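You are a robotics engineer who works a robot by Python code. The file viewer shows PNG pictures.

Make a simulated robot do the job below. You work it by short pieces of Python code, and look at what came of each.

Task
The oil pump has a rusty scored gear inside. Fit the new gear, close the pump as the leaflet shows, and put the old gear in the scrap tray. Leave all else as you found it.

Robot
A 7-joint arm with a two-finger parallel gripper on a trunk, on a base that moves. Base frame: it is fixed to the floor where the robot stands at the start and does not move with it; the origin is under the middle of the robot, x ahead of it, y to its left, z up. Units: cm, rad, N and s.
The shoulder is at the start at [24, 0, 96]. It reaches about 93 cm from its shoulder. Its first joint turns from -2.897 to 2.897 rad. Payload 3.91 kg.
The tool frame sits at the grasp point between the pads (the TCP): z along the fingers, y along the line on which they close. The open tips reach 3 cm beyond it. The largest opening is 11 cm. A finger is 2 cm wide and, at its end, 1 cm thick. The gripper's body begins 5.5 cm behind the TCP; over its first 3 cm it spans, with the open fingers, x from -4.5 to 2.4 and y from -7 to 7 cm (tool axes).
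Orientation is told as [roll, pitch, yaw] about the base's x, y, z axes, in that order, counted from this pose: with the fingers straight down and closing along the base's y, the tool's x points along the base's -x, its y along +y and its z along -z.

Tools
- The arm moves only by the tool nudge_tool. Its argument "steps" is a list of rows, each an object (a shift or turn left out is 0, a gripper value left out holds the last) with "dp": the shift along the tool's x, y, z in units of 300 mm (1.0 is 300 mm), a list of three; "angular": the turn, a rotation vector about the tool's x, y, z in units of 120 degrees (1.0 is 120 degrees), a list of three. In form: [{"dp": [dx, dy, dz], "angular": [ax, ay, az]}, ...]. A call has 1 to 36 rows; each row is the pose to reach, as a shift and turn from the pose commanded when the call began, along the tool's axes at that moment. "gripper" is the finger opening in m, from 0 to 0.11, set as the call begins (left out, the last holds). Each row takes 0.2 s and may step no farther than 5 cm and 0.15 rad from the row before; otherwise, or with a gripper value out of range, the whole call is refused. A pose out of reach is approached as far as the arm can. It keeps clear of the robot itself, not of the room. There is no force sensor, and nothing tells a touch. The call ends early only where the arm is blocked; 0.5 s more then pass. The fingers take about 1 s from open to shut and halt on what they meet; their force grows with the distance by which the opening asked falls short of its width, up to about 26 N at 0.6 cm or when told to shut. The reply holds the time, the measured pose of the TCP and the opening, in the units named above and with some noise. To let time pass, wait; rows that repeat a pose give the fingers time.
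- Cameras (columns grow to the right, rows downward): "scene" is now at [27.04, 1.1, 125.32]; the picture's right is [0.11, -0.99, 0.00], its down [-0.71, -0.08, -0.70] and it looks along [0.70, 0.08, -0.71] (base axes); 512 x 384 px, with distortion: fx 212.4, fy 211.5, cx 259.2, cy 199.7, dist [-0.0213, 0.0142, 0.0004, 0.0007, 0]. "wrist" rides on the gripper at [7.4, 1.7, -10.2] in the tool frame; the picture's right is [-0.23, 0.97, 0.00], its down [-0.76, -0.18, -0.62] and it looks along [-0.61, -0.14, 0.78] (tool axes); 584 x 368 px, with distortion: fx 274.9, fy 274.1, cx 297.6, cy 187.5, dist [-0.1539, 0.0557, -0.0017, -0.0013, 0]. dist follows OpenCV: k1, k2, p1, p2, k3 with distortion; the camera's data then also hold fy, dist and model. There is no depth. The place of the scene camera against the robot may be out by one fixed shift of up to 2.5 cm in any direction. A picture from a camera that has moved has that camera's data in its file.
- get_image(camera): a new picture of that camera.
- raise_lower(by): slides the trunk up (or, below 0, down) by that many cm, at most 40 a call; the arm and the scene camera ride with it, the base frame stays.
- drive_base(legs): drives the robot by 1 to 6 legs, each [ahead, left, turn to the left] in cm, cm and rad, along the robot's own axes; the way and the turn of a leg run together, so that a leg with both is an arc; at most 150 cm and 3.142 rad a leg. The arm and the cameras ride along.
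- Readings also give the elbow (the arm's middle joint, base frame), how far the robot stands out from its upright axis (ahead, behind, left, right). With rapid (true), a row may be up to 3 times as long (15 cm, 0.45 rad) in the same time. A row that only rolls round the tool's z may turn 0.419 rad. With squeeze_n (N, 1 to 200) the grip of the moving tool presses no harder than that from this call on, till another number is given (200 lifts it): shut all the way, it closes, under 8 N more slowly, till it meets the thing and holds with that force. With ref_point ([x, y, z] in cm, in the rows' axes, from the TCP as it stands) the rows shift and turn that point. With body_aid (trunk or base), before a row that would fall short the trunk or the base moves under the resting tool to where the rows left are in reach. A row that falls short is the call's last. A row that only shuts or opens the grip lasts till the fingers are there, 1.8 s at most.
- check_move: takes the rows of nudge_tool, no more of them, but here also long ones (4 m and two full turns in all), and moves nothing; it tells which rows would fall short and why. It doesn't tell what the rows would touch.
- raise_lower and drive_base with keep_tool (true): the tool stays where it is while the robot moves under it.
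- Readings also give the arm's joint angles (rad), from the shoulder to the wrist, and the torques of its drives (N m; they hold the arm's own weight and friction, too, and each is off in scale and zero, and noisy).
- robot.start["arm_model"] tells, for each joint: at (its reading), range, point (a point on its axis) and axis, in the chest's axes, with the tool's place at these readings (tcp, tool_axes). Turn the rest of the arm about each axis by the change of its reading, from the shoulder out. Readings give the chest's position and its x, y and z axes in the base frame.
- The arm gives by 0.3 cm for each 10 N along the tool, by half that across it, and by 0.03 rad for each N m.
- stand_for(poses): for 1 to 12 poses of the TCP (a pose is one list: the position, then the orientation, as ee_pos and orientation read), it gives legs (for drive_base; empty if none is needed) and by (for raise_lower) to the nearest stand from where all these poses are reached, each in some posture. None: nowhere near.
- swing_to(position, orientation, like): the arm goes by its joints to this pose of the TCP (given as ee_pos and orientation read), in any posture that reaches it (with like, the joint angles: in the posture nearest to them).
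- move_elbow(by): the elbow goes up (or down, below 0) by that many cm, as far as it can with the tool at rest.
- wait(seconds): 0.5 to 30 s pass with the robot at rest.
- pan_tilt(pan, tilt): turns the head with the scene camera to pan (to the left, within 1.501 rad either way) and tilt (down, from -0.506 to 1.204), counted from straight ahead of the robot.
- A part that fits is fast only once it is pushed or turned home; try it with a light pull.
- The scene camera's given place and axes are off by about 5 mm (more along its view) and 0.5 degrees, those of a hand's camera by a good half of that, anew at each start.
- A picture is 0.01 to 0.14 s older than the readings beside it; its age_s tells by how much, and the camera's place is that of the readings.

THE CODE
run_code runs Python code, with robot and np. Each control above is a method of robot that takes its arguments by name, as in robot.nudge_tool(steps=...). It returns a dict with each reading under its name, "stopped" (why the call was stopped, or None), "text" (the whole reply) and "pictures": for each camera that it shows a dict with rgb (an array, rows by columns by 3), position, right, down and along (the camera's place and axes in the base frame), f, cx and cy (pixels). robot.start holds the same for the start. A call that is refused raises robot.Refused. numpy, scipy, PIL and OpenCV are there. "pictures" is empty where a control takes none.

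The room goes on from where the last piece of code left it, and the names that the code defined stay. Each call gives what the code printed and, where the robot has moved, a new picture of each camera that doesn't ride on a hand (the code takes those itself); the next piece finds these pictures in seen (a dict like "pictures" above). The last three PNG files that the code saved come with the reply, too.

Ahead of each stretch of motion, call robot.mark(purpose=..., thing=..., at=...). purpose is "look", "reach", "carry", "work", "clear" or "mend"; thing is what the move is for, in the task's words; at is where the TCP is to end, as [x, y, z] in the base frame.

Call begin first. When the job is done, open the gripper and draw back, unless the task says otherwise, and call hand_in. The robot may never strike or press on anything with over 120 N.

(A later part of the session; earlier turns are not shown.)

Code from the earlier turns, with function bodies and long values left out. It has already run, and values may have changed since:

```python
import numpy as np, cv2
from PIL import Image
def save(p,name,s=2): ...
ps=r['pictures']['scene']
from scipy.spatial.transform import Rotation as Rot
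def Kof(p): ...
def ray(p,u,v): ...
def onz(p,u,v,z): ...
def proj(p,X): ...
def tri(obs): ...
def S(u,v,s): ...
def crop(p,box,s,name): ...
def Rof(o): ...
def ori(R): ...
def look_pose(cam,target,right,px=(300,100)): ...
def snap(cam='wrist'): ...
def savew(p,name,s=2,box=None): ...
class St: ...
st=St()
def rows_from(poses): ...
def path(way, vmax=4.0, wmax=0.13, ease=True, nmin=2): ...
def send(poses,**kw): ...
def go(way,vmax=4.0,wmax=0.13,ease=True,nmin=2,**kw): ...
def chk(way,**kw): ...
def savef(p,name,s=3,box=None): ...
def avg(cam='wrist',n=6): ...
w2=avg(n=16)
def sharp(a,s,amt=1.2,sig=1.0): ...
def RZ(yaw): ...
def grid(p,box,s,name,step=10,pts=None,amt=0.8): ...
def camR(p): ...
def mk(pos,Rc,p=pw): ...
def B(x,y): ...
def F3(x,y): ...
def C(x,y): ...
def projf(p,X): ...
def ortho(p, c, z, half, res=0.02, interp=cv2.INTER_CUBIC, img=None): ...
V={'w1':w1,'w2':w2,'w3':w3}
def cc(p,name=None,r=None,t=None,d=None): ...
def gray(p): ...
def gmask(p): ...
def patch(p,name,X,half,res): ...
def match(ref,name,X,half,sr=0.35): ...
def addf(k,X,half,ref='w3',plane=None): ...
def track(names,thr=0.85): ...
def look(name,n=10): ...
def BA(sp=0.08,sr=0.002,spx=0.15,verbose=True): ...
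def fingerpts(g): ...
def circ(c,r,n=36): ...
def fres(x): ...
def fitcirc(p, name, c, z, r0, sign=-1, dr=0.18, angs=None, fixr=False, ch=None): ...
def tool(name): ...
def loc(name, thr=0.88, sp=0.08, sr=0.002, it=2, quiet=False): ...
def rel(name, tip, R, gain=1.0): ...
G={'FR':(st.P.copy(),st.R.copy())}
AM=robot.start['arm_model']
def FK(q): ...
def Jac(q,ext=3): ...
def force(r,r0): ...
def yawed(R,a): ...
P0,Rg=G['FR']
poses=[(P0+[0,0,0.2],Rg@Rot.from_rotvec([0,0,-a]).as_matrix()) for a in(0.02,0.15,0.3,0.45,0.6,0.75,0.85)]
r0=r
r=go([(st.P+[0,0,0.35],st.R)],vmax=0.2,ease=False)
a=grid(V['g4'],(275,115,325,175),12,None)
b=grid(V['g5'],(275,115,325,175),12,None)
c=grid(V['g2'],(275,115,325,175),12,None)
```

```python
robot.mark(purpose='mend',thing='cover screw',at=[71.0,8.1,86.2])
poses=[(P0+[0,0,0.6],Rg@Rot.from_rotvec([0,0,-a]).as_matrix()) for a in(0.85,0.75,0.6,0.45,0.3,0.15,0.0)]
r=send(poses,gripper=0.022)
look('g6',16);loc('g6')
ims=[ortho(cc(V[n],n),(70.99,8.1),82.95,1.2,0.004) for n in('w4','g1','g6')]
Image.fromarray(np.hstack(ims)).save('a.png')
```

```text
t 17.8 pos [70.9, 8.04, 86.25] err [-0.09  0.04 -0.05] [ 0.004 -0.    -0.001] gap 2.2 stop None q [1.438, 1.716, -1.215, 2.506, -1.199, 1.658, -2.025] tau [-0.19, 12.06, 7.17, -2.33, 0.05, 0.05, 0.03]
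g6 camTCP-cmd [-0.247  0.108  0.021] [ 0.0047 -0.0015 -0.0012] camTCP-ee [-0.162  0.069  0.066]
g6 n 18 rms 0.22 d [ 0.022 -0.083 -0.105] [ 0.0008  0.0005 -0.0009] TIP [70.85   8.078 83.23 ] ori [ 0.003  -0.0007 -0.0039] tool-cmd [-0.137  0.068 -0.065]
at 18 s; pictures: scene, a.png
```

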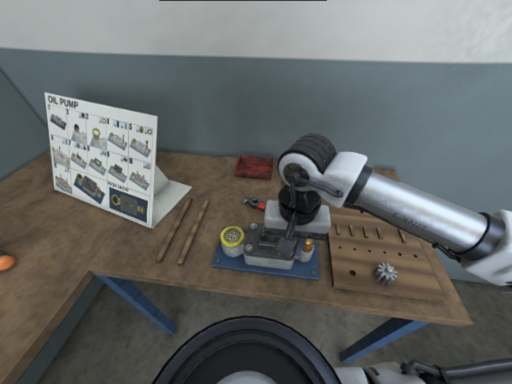

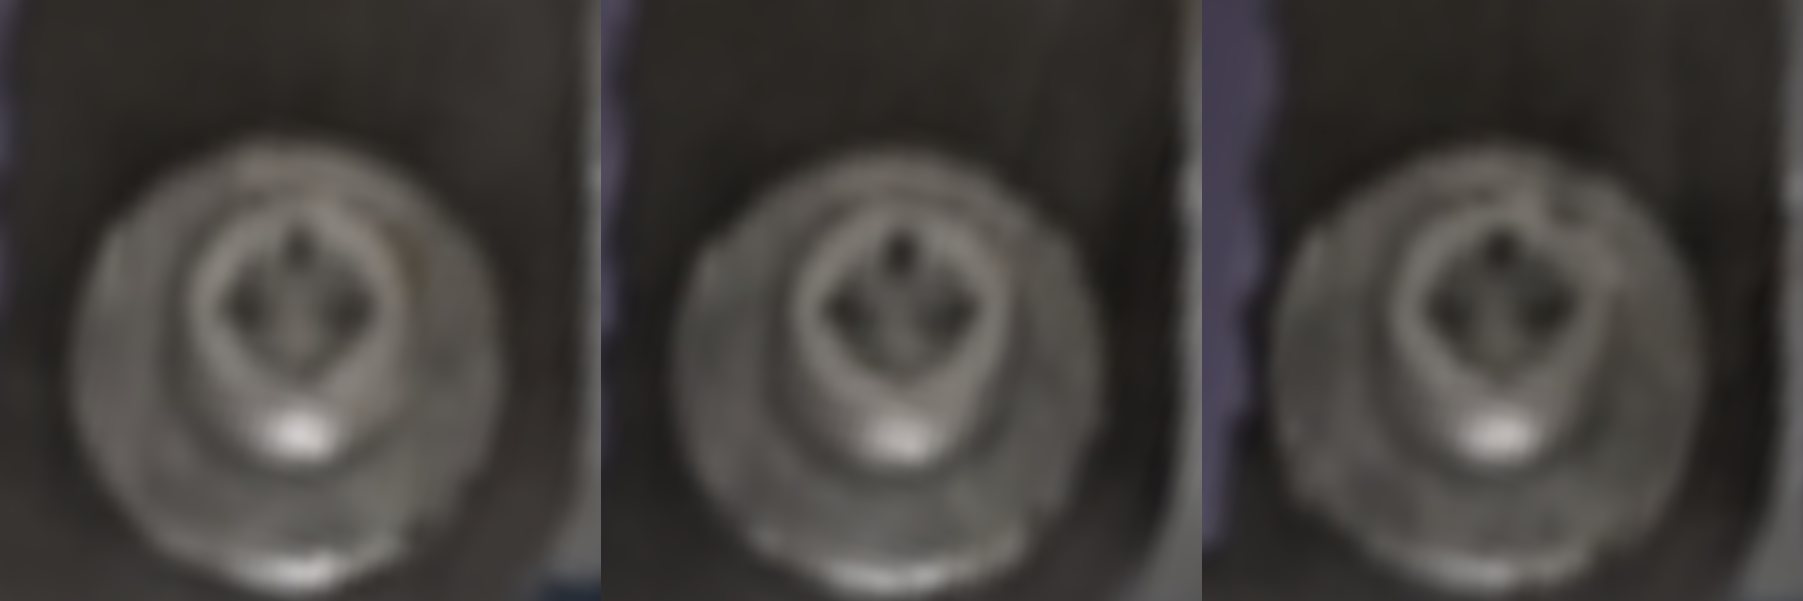

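```python
sh=sharp(w2['rgb'],1,1.5,0.9)
savef(sh,'a.png',16,(398,0,470,72));savef(sh,'b.png',12,(120,140,280,230))
savew({'rgb':sharp(ps['rgb'],1)},'c.png',10,(0,150,100,280))
```

```text
at 18 s; pictures: a.png, b.png, c.png
```

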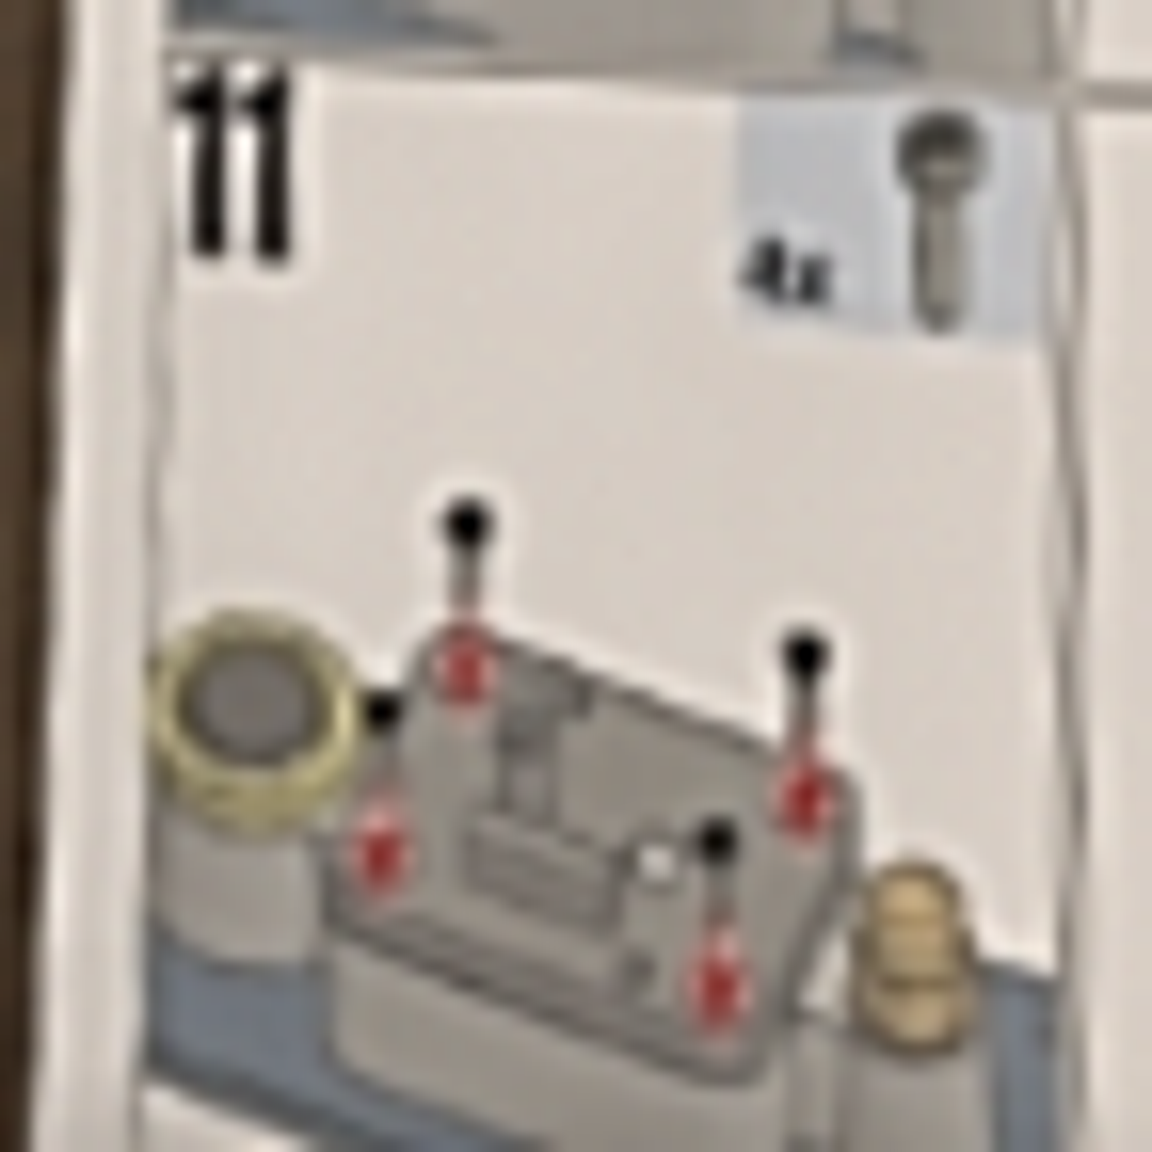

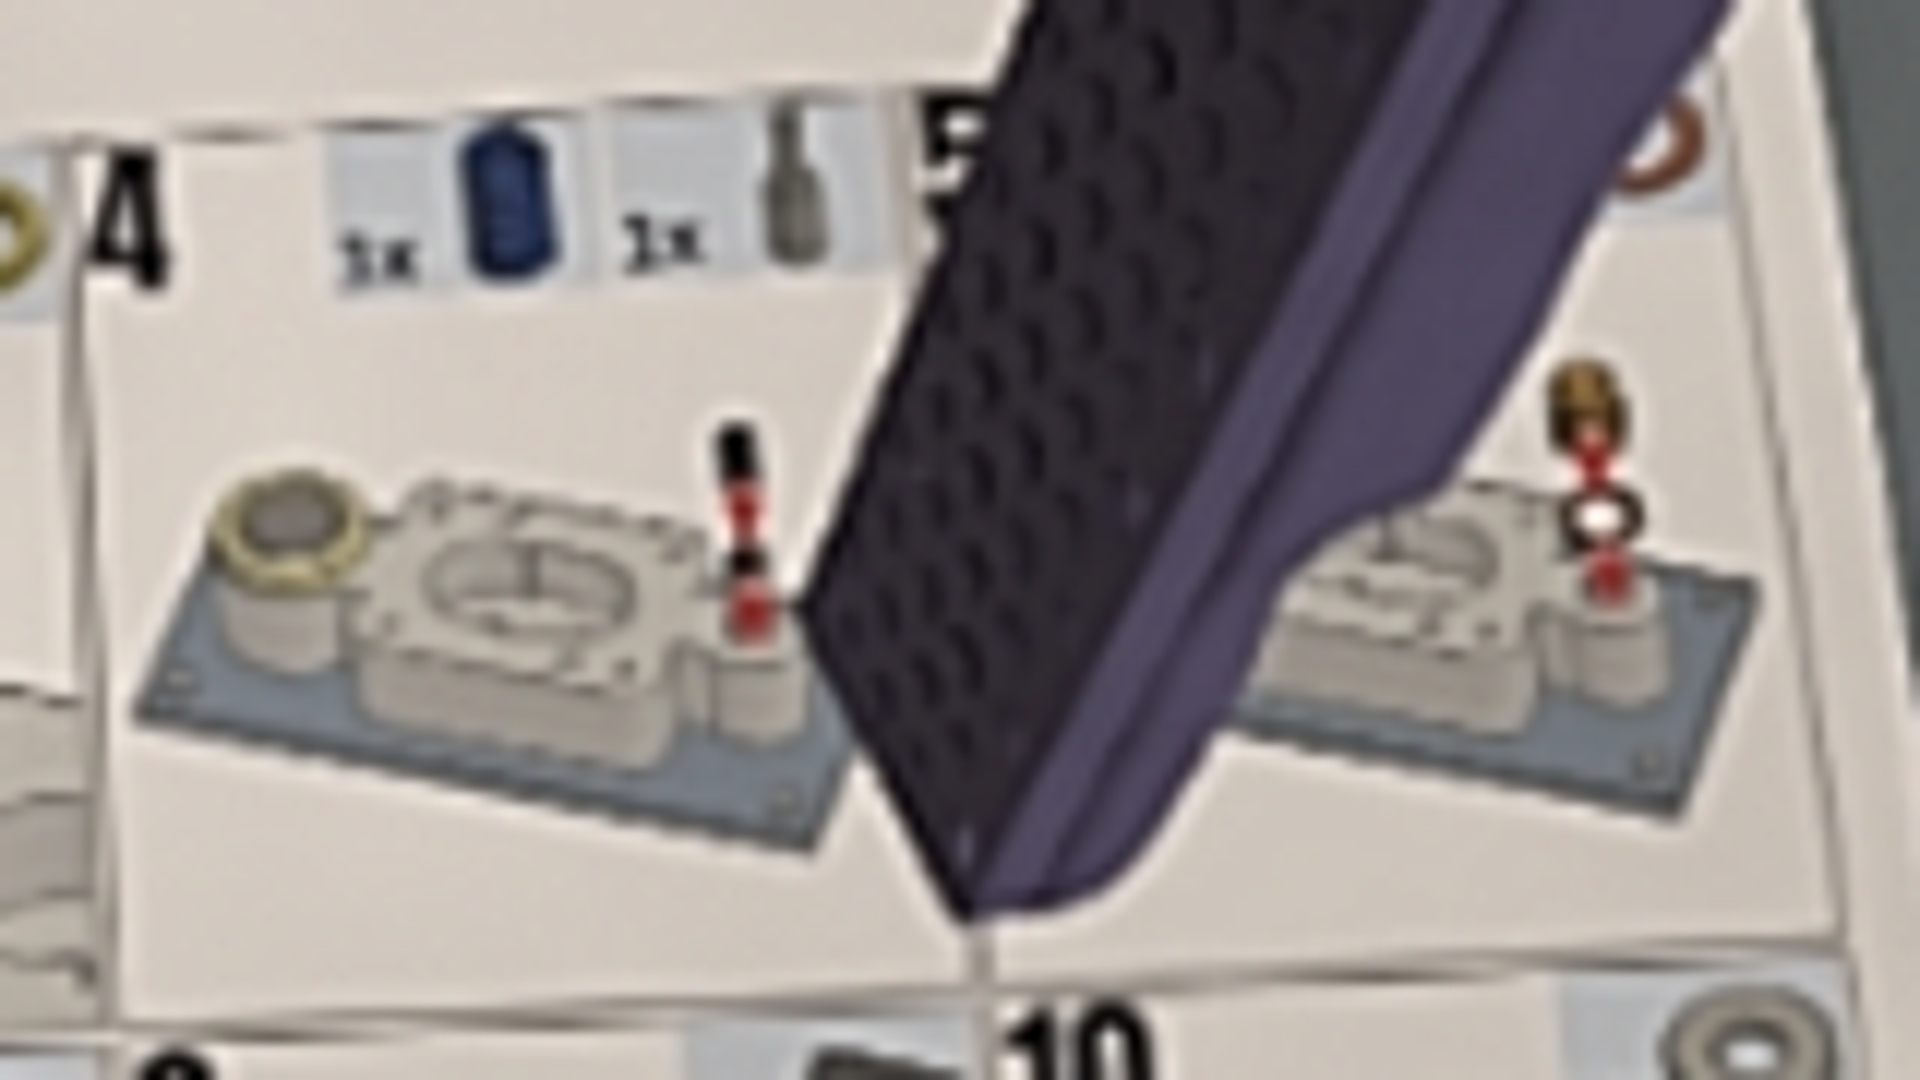

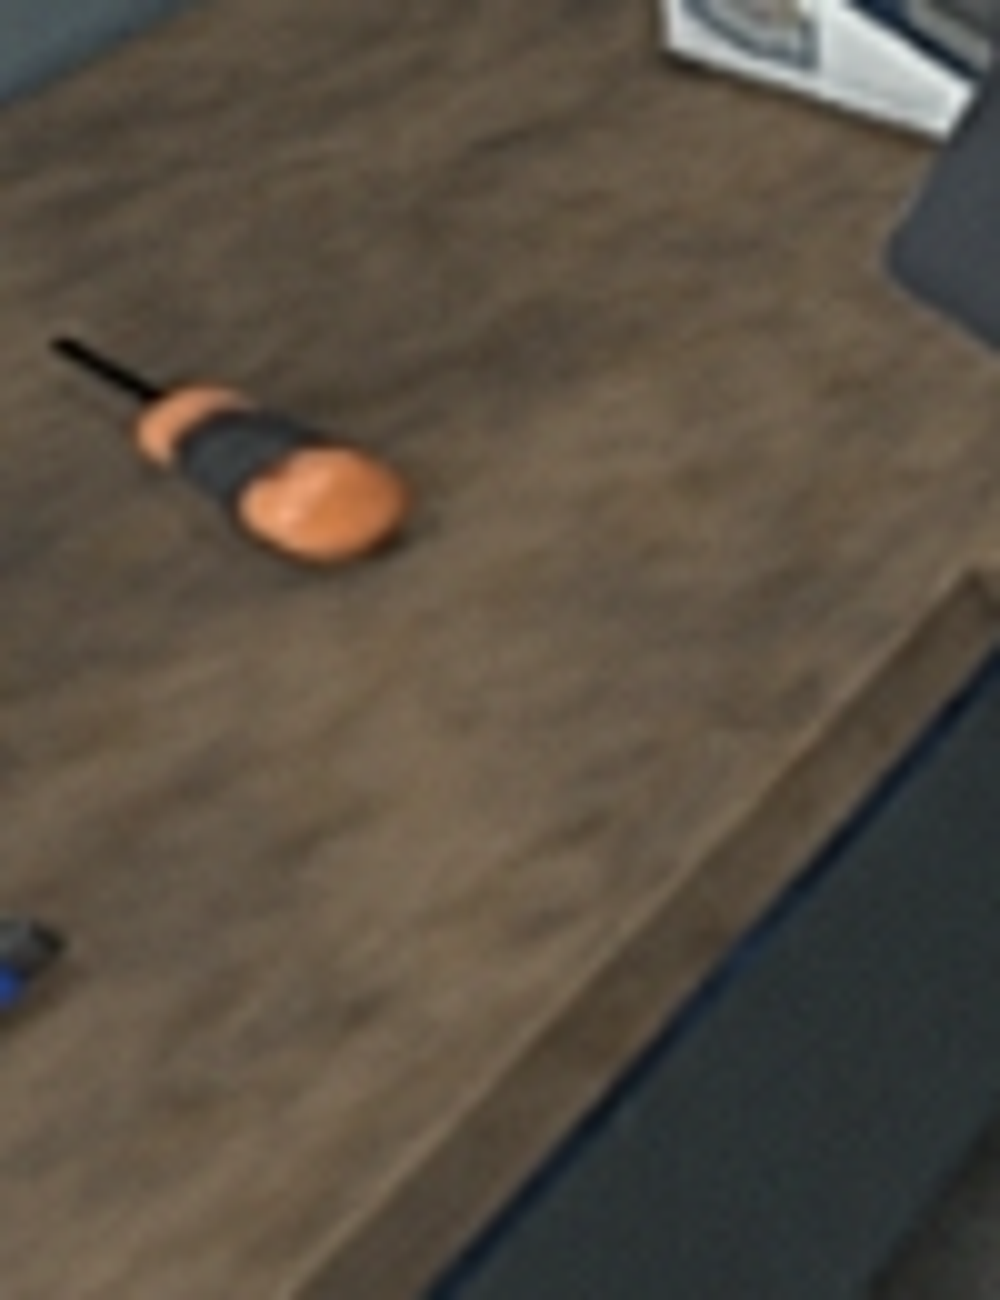

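```python
robot.mark(purpose='look',thing='side bench',at=[float(x) for x in st.P])
r=robot.pan_tilt(pan=1.35,tilt=0.65)
s3=avg('scene',10);savew({'rgb':sharp(s3['rgb'],1)},'a.png',3)
```

```text
at 20 s; pictures: scene, a.png
```

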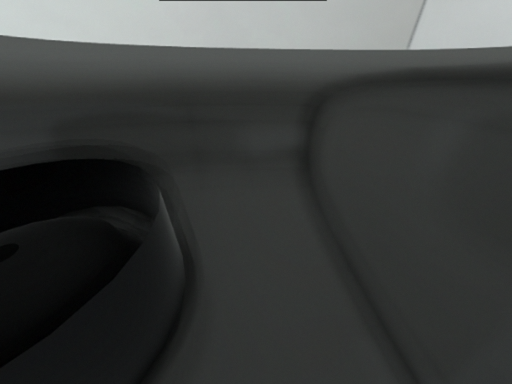

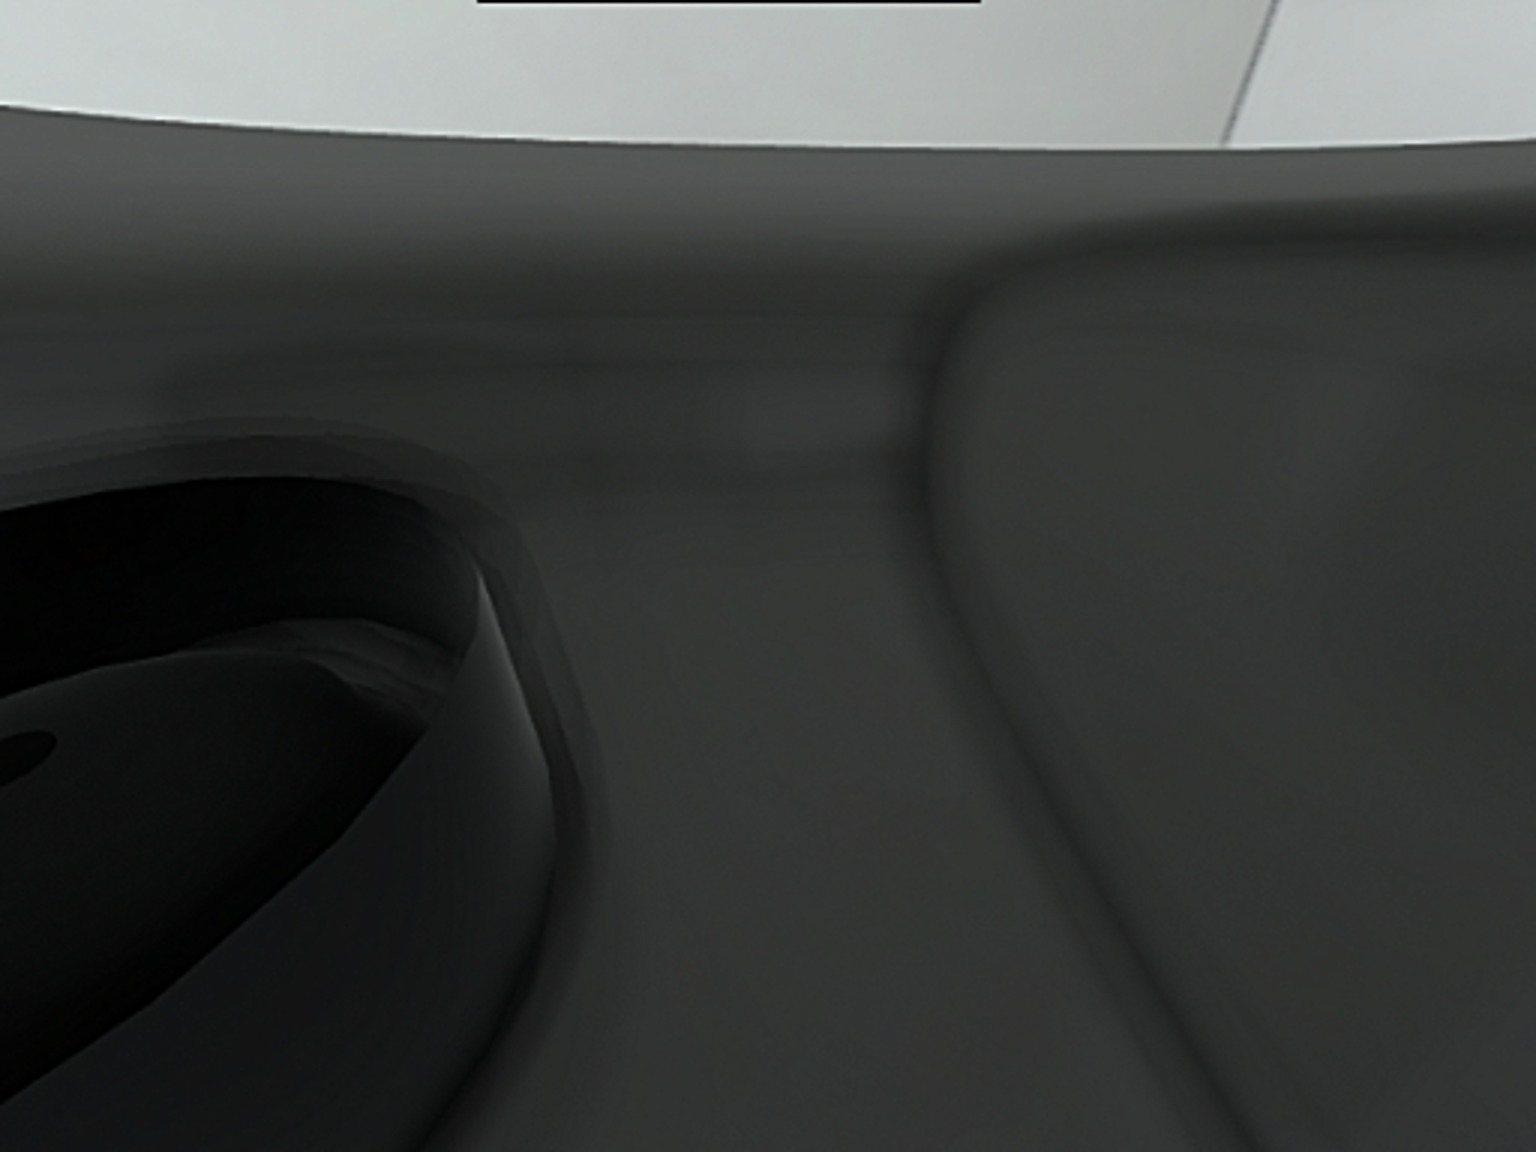

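```python
r=robot.pan_tilt(pan=0.6,tilt=0.75)
s3=avg('scene',10);savew({'rgb':sharp(s3['rgb'],1)},'a.png',3)
```

```text
at 21 s; pictures: scene, a.png
```

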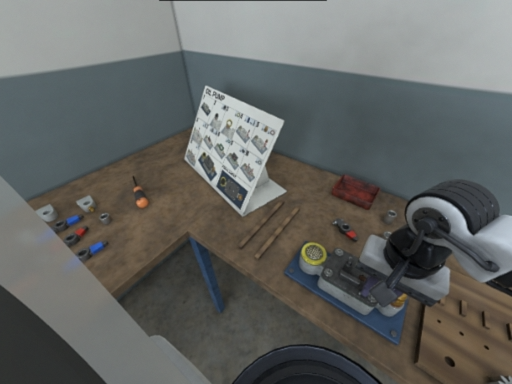

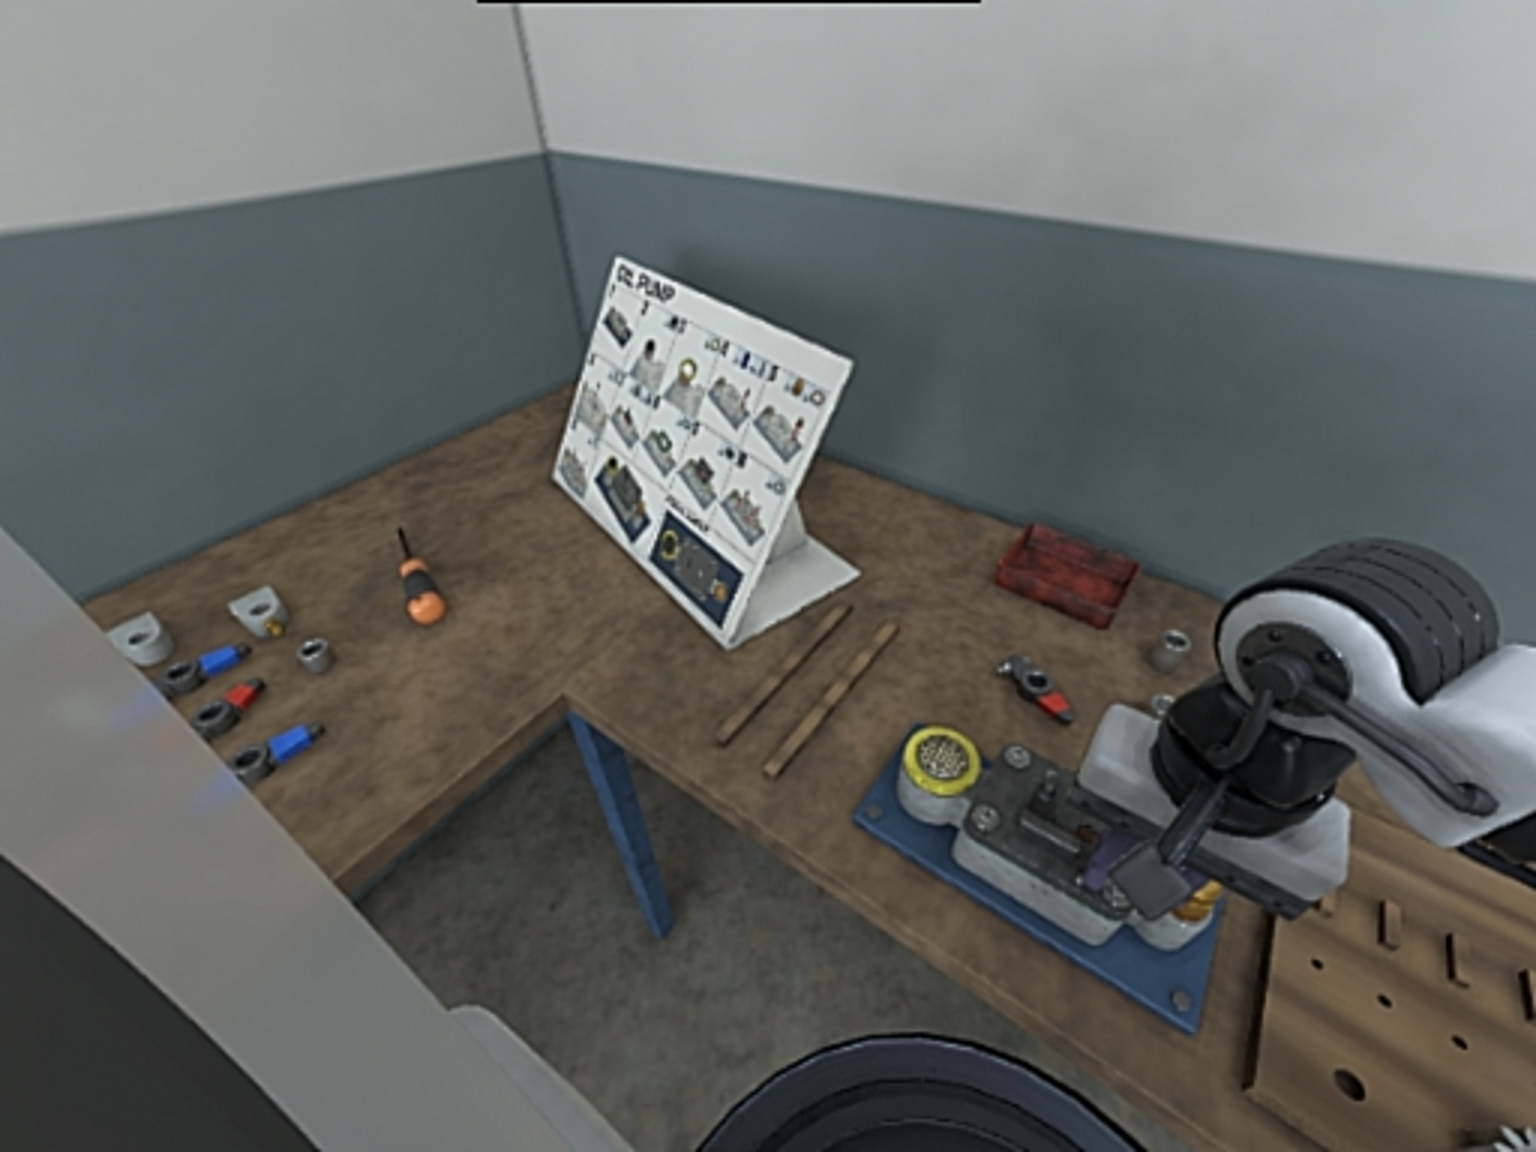

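```python
r=robot.pan_tilt(pan=0.0,tilt=0.85)
robot.mark(purpose='reach',thing='cover screw',at=[71.0,8.1,85.55])
def about(name,tip,yaw):
    # commanded pose for a fingertip centre and yaw, using the offset measured in view name
    P0,R0_=tool(name);p=V[name]
    dR=R0_@p['cmdR'].T; rv=Rot.from_matrix(dR).as_rotvec()
    R=Rot.from_rotvec(-np.array([rv[0],rv[1],0])*0.7).as_matrix()@RZ(yaw)
    return np.array(tip)+[0,0,3]-(P0-p['cmdP']),R
P,R=about('g1',[71.03,8.11,82.53],-0.7)
r=go([(P,R)],vmax=0.8,wmax=0.15)
look('g7');loc('g7')
grid(V['g7'],(245,105,350,185),12,'a.png')
```

```text
t 24.4 pos [70.96, 8.08, 85.65] err [-0.07  0.07  0.  ] [ 0.008 -0.002 -0.001] gap 2.2 stop None q [1.475, 1.819, -1.276, 2.51, -1.185, 1.536, -1.372] tau [-0.14, 11.07, 6.55, -2.37, -0.04, -0.07, -0.05]
g7 camTCP-cmd [-0.219  0.025 -0.112] [ 0.0049 -0.0004 -0.0016] camTCP-ee [-0.153 -0.043 -0.117]
g7 n 15 rms 1.26 d [ 0.073  0.063 -0.019] [0.0003 0.0007 0.0025] TIP [70.987  8.094 82.534] ori [ 0.0023  0.0025 -0.6991] tool-cmd [-0.037  0.073 -0.111]
at 24 s; pictures: scene, a.png
```

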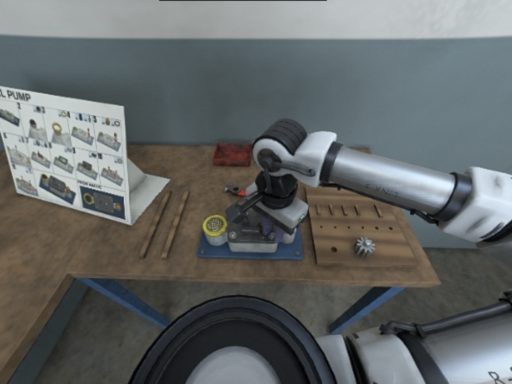

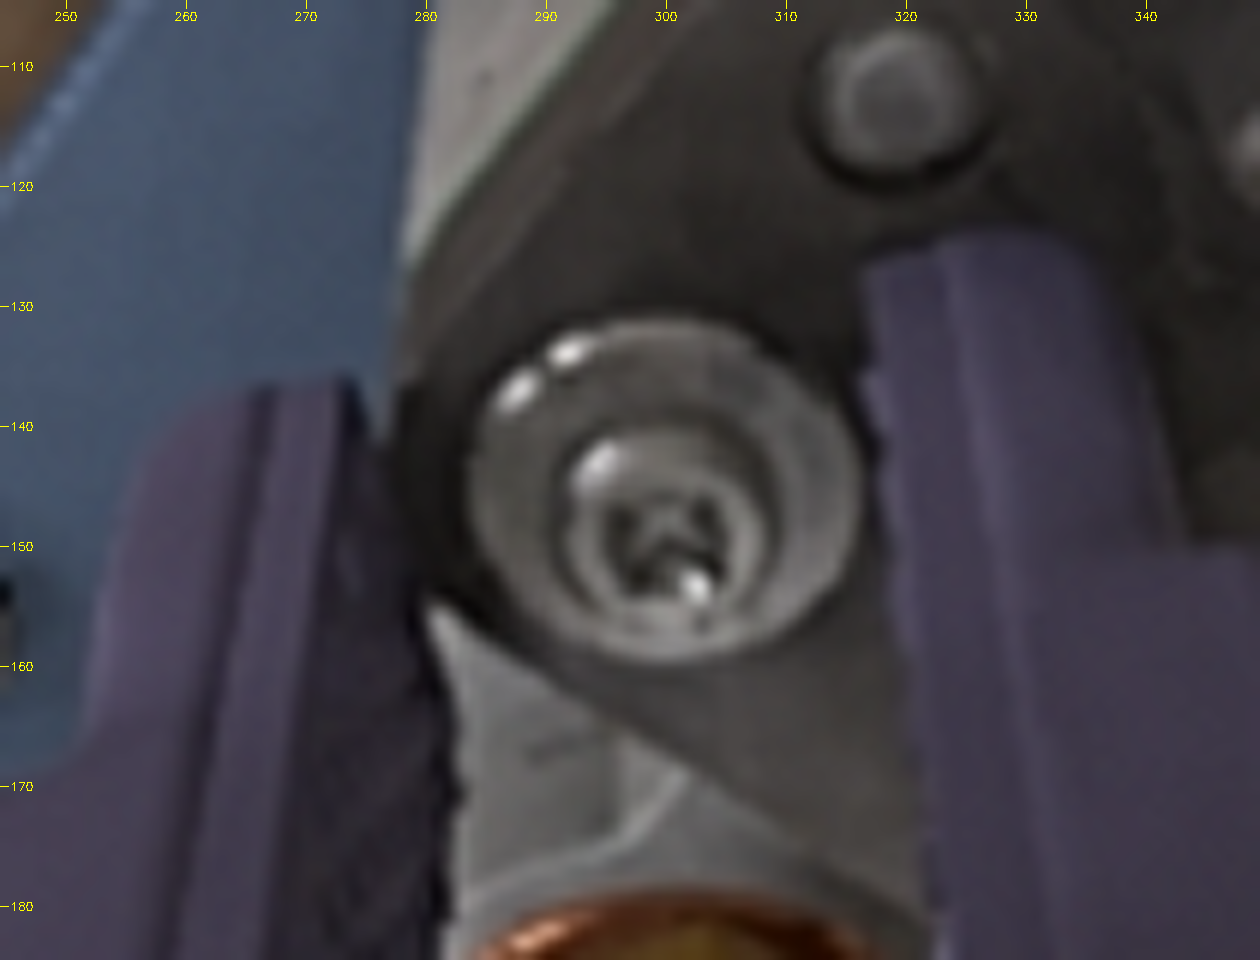

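```python
robot.mark(purpose='work',thing='cover screw',at=[71.0,8.1,85.55])
Pg,Rg=st.P.copy(),st.R.copy()
def tw(R,a): return R@Rot.from_rotvec([0,0,-a]).as_matrix()
r=send([(Pg,Rg)]*3,gripper=0.0,squeeze_n=200)
r0=r
r=send([(Pg,tw(Rg,a)) for a in(0.04,0.08,0.12)]);print(force(r,r0))
look('g8')
r=send([(Pg,tw(Rg,a)) for a in(0.2,0.32,0.45,0.58,0.66,0.7)]);print(force(r,r0))
look('g9');loc('g9')
Image.fromarray(np.hstack([grid(V[n],(275,115,325,175),12,None) for n in('g8','g9','g2')])).save('a.png')
```

```text
t 25.5 pos [70.94, 8.11, 85.56] err [-0.09  0.1  -0.09] [ 0.009 -0.002 -0.001] gap 0.97 stop None q [1.475, 1.819, -1.272, 2.51, -1.185, 1.536, -1.372] tau [0.69, 11.22, 6.07, -2.37, 0.19, 0.24, -0.01]
t 26.4 pos [70.93, 8.13, 85.55] err [-0.1   0.12 -0.1 ] [ 0.003 -0.004 -0.003] gap 0.96 stop None q [1.468, 1.799, -1.267, 2.513, -1.196, 1.555, -1.478] tau [0.43, 11.22, 6.32, -2.25, -0.32, 0.69, -0.08]
(array([ 0.1, -0.3,  0.4]), array([ 0.4 , -0.16, -0.28, -0.28, -0.19,  0.19]))
g8 camTCP-cmd [-0.166  0.009 -0.188] [ 0.0034 -0.005  -0.0032] camTCP-ee [-0.071 -0.11  -0.093]
t 27.9 pos [70.91, 8.12, 85.53] err [-0.12  0.11 -0.12] [ 0.007 -0.    -0.003] gap 0.96 stop None q [1.435, 1.703, -1.243, 2.51, -1.223, 1.649, -2.026] tau [0.0, 11.36, 6.47, -2.07, 0.05, 0.12, 0.02]
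(array([-0.1,  1.5,  1.2]), array([ 0.17,  2.48,  0.55, -0.47, -0.15, -0.01]))
g9 camTCP-cmd [-0.097  0.079  0.016] [ 0.0038  0.0007 -0.0014] camTCP-ee [ 0.018 -0.03   0.132]
g9 n 15 rms 0.26 d [-0.057 -0.012 -0.07 ] [ 0.0015 -0.0002 -0.0069] TIP [70.956  8.093 82.614] ori [ 0.0035  0.0007 -0.0083] tool-cmd [-0.067  0.071 -0.031]
at 28 s; pictures: scene, a.png
```

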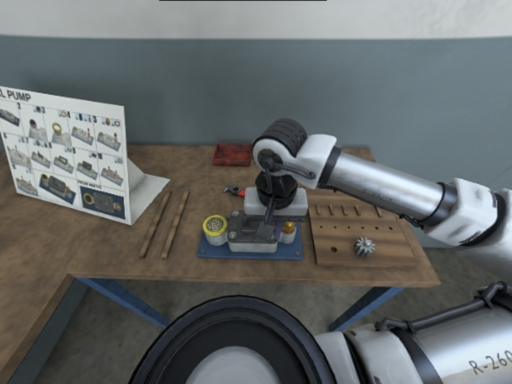

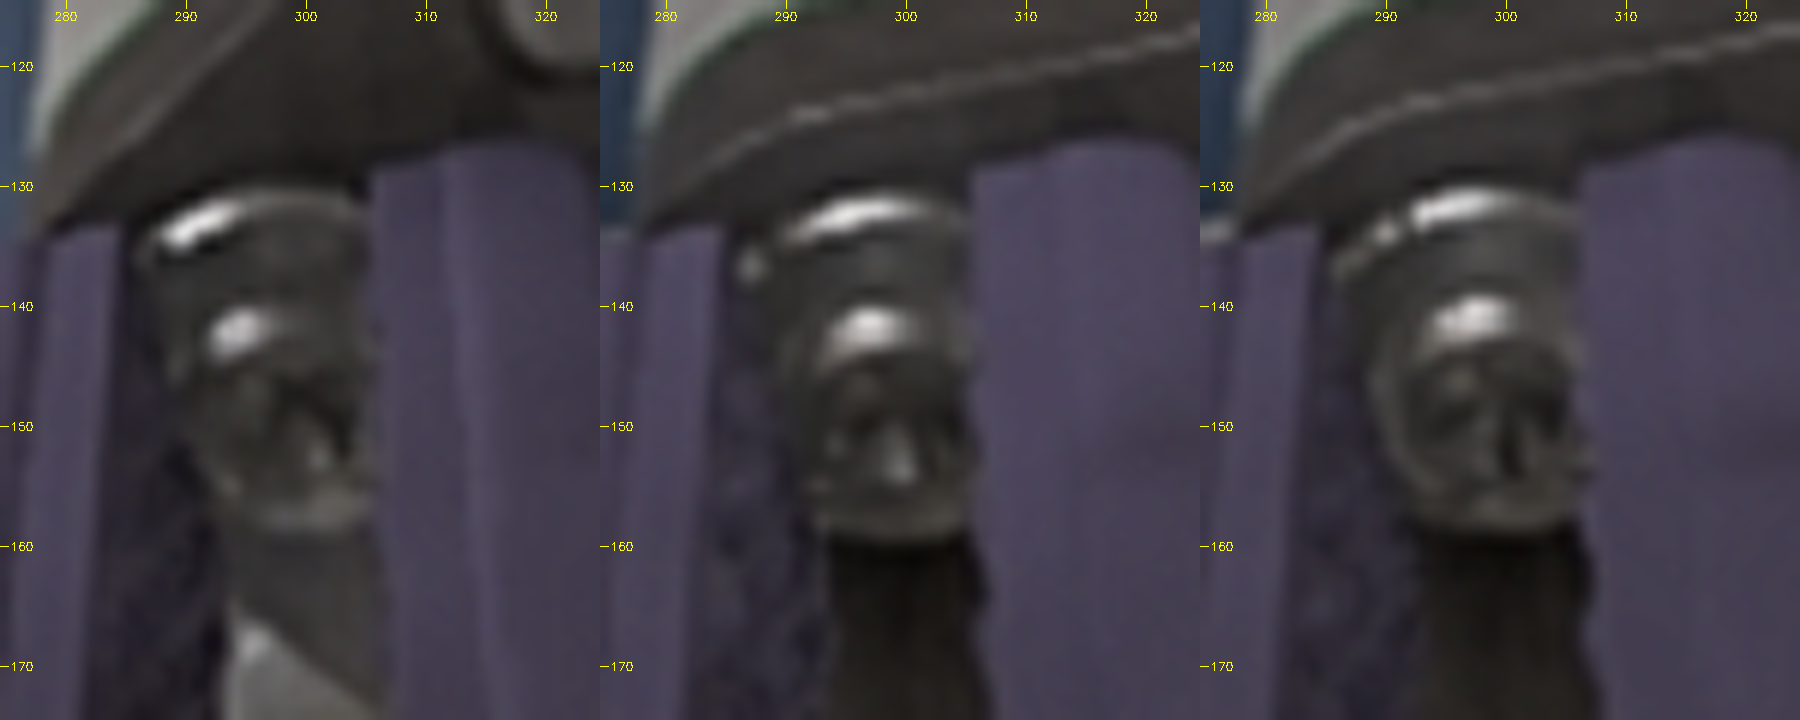

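```python
r=send([(Pg,tw(Rg,a)) for a in(0.8,1.05,1.3,1.5,1.58)]);print(force(r,r0))
look('g10');loc('g10')
r0=r
r=go([(st.P+[0,0,0.25],st.R)],vmax=0.2,ease=False);print(force(r,r0))
look('g11');loc('g11')
Image.fromarray(np.hstack([grid(V[n],(275,115,325,175),12,None) for n in('g9','g10','g11')])).save('a.png')
```

```text
t 29.2 pos [70.93, 8.1, 85.55] err [-0.1   0.09 -0.1 ] [0.003 0.003 0.003] gap 0.96 stop None q [1.391, 1.59, -1.196, 2.506, -1.25, 1.773, -2.869] tau [0.01, 11.55, 6.04, -1.72, -0.05, 0.17, -0.03]
(array([-0.5,  1.2,  0.1]), array([-0.09,  2.55, -0.88, -0.67, -0.27,  0.01]))
g10 camTCP-cmd [-0.15   0.057  0.06 ] [0.0061 0.0009 0.0041] camTCP-ee [-0.055 -0.032  0.155]
g10 n 4 rms 0.25 d [ 0.063 -0.12  -0.075] [-0.0002  0.0015 -0.0066] TIP [70.977  8.019 82.645] ori [ 0.0046 -0.0016  0.8775] tool-cmd [-0.041 -0.004 -0.001]
t 29.7 pos [70.93, 8.1, 85.55] err [-0.1   0.09 -0.35] [0.005 0.004 0.002] gap 0.96 stop None q [1.391, 1.592, -1.194, 2.506, -1.248, 1.773, -2.868] tau [0.47, 13.32, 9.46, -2.18, 0.16, 0.02, 0.01]
(array([-2.6, -0.5, 14.6]), array([-3.57,  0.05, 13.36, -0.18, -0.62, -0.17]))
g11 camTCP-cmd [-0.143  0.056 -0.188] [0.0057 0.0018 0.0029] camTCP-ee [-0.047 -0.033  0.158]
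g11 n 4 rms 0.28 d [ 0.074 -0.12  -0.078] [ 0.      0.0014 -0.0057] TIP [70.988  8.024 82.646] ori [ 0.0051 -0.0009  0.8772] tool-cmd [-0.027  0.001 -0.25 ]
at 30 s; pictures: scene, a.png
```

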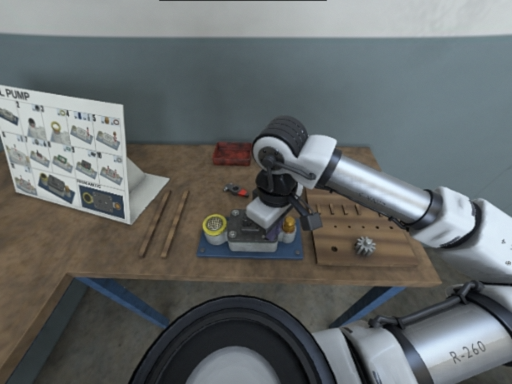

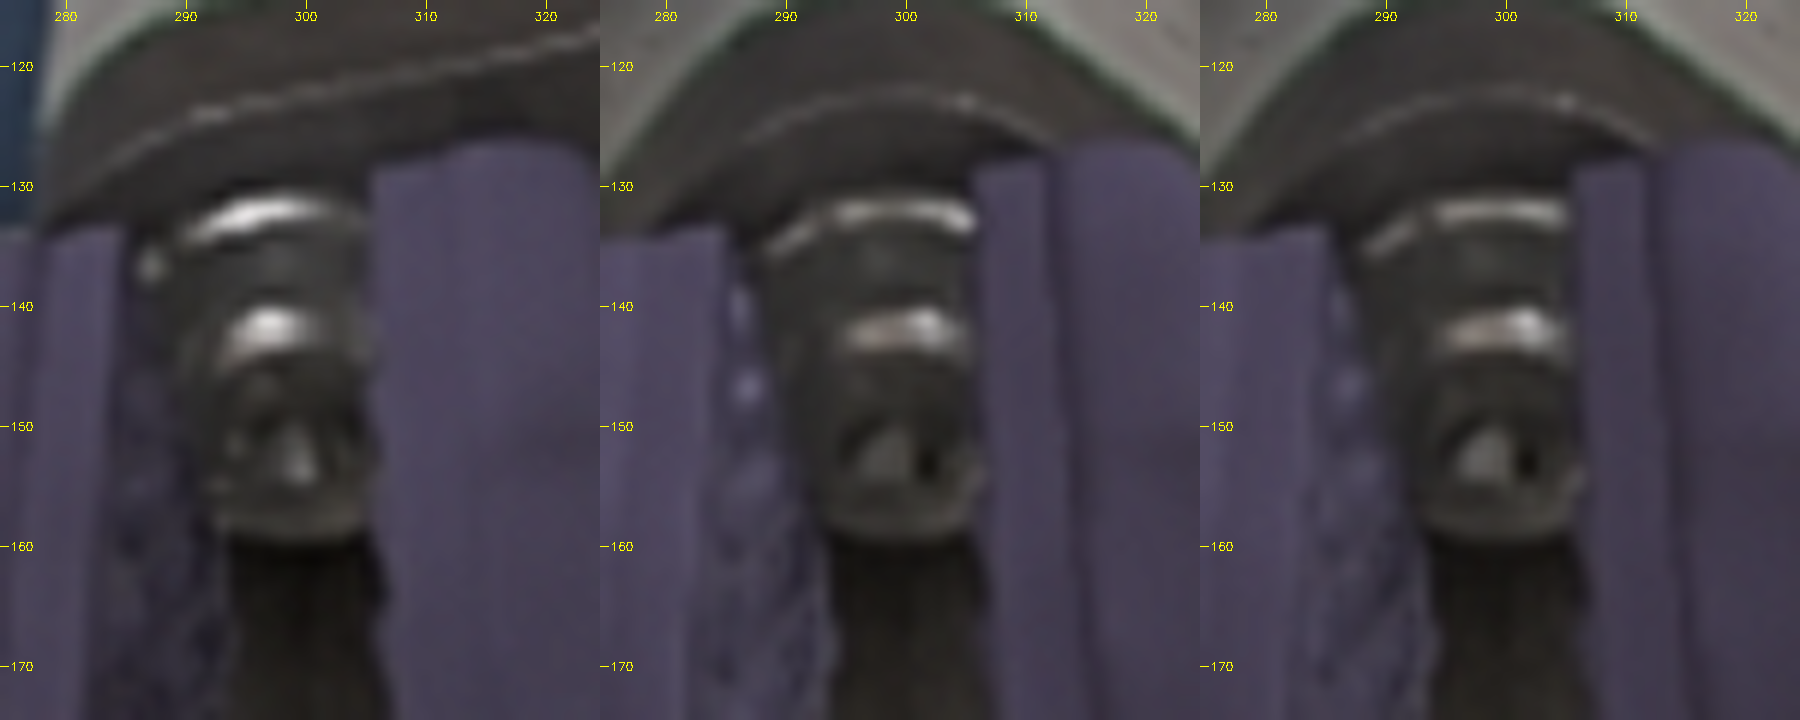

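```python
r=send([(Pg,tw(Rg,a)) for a in(1.58,1.58,1.58,1.58,1.4,1.05,0.8,0.7)],gripper=0.018)
look('g12',16);loc('g12')
ims=[ortho(cc(V[n],n),(70.99,8.1),82.95,1.2,0.004) for n in('g1','g7','g12')]
Image.fromarray(np.hstack(ims)).save('a.png')
```

```text
t 31.7 pos [70.89, 8.01, 85.5] err [-0.14 -0.   -0.15] [ 0.001  0.002 -0.006] gap 1.77 stop None q [1.436, 1.716, -1.246, 2.512, -1.223, 1.642, -2.023] tau [0.46, 11.6, 7.19, -2.0, 0.04, -0.1, -0.05]
g12 camTCP-cmd [-0.196  0.153 -0.241] [ 0.003   0.0004 -0.0038] camTCP-ee [-0.061  0.154 -0.096]
g12 n 15 rms 0.25 d [-0.001 -0.104  0.08 ] [-0.0007 -0.0002 -0.0015] TIP [70.921  8.085 82.511] ori [ 0.0005  0.0004 -0.0053] tool-cmd [-0.103  0.072 -0.134]
at 32 s; pictures: scene, a.png
```

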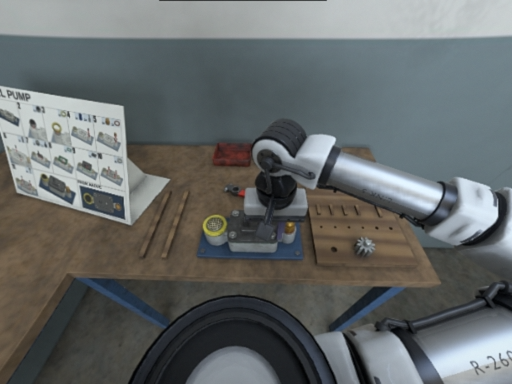

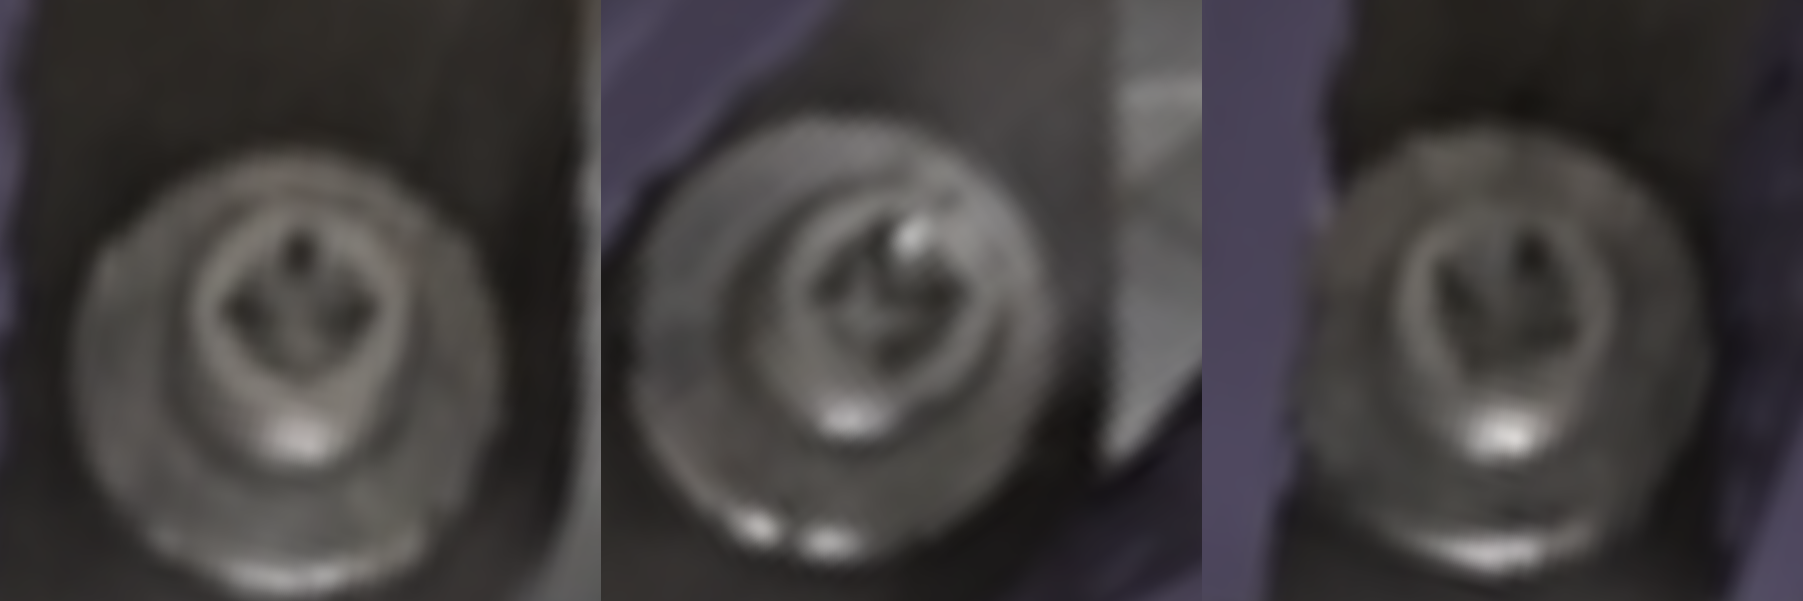

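```python
def rollrows(a,hold=0,step=0.41):
    n=int(np.ceil(abs(a)/step))+2
    w=np.ones(n);w[0]=.25;w[1]=.7;w[-1]=.3;w[-2]=.75
    while (abs(a)*w/w.sum()).max()>step:
        n+=1;w=np.ones(n);w[0]=.25;w[1]=.7;w[-1]=.3;w[-2]=.75
    s=np.r_[np.zeros(hold),np.cumsum(w)/w.sum()*a]
    return [{'dp':[0,0,0],'angular':[0,0,float(-x/np.radians(120))]} for x in s]
def report(r):
    st.last=r
    e=np.array(r['ee_pos'])-st.P; er=Rot.from_matrix(Rof(r['orientation'])@st.R.T).as_rotvec()
    print('t',r['t'],'pos',r['ee_pos'],'err',e.round(2),er.round(3),'gap',r['finger_gap'],'stop',r['stopped'],'q',r['joint angles'],'tau',r['joint torques'])
def roll(a,hold=0,**kw):
    r=robot.nudge_tool(steps=rollrows(a,hold),**kw);st.R=tw(st.R,a);report(r);return r
for a in(-4.7,-5.2,-5.6): print(a,robot.check_move(steps=rollrows(a))['text'])
```

```text
-4.7 every row is in reach
-5.2 would fall short: row 15 (row 15: the arm would meet the robot's body; short by 0.0 cm and 0.052 rad; another posture of the arm reaches the last pose; with body_aid the robot looks for a place from which the rows are in reach)
-5.6 would fall short: row 15, 16 (row 15: the arm would meet the robot's body; short by 0.0 cm and 0.349 rad; another posture of the arm reaches the last pose; with body_aid the robot looks for a place from which the rows are in reach)
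at 32 s; pictures: scene
```

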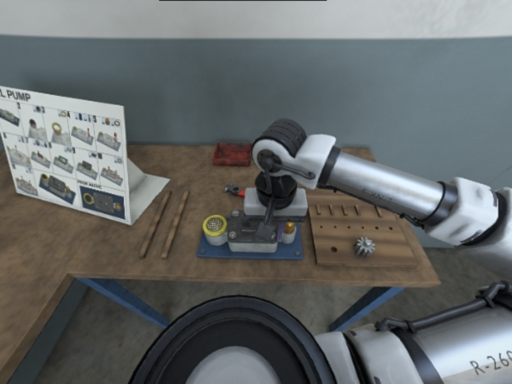

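```python
def roll(a,hold=0,shift=None,**kw):
    rows=rollrows(a,hold)
    if shift is not None:
        dp=[float(x) for x in st.R.T@np.array(shift)/30]
        for w in rows:w['dp']=dp
    r=robot.nudge_tool(steps=rows,**kw);st.R=tw(st.R,a)
    if shift is not None: st.P=st.P+np.array(shift)
    report(r);return r
r=roll(-4.7,shift=[0.05,0,0.1])
look('g13',12);loc('g13')
grid(V['g13'],(245,105,350,185),12,'a.png');savef(V['g13'],'w.png',2)
```

```text
t 35.0 pos [70.92, 8.07, 85.68] err [-0.16  0.06 -0.07] [-0.    -0.002 -0.003] gap 1.76 stop None q [1.506, 1.937, -1.299, 2.51, -1.141, 1.429, 2.587] tau [0.47, 10.75, 7.17, -2.98, 0.09, -0.04, -0.06]
g13 camTCP-cmd [-0.225  0.064 -0.172] [ 0.0007 -0.0003 -0.0027] camTCP-ee [-0.069  0.005 -0.107]
g13 n 9 rms 0.41 d [ 0.11  -0.002  0.079] [ 0.0019 -0.0018 -0.0023] TIP [70.96   8.186 82.693] ori [-2.0000e-03 -8.0000e-04  1.5782e+00] tool-cmd [-0.121  0.172 -0.052]
at 35 s; pictures: scene, a.png, w.png
```

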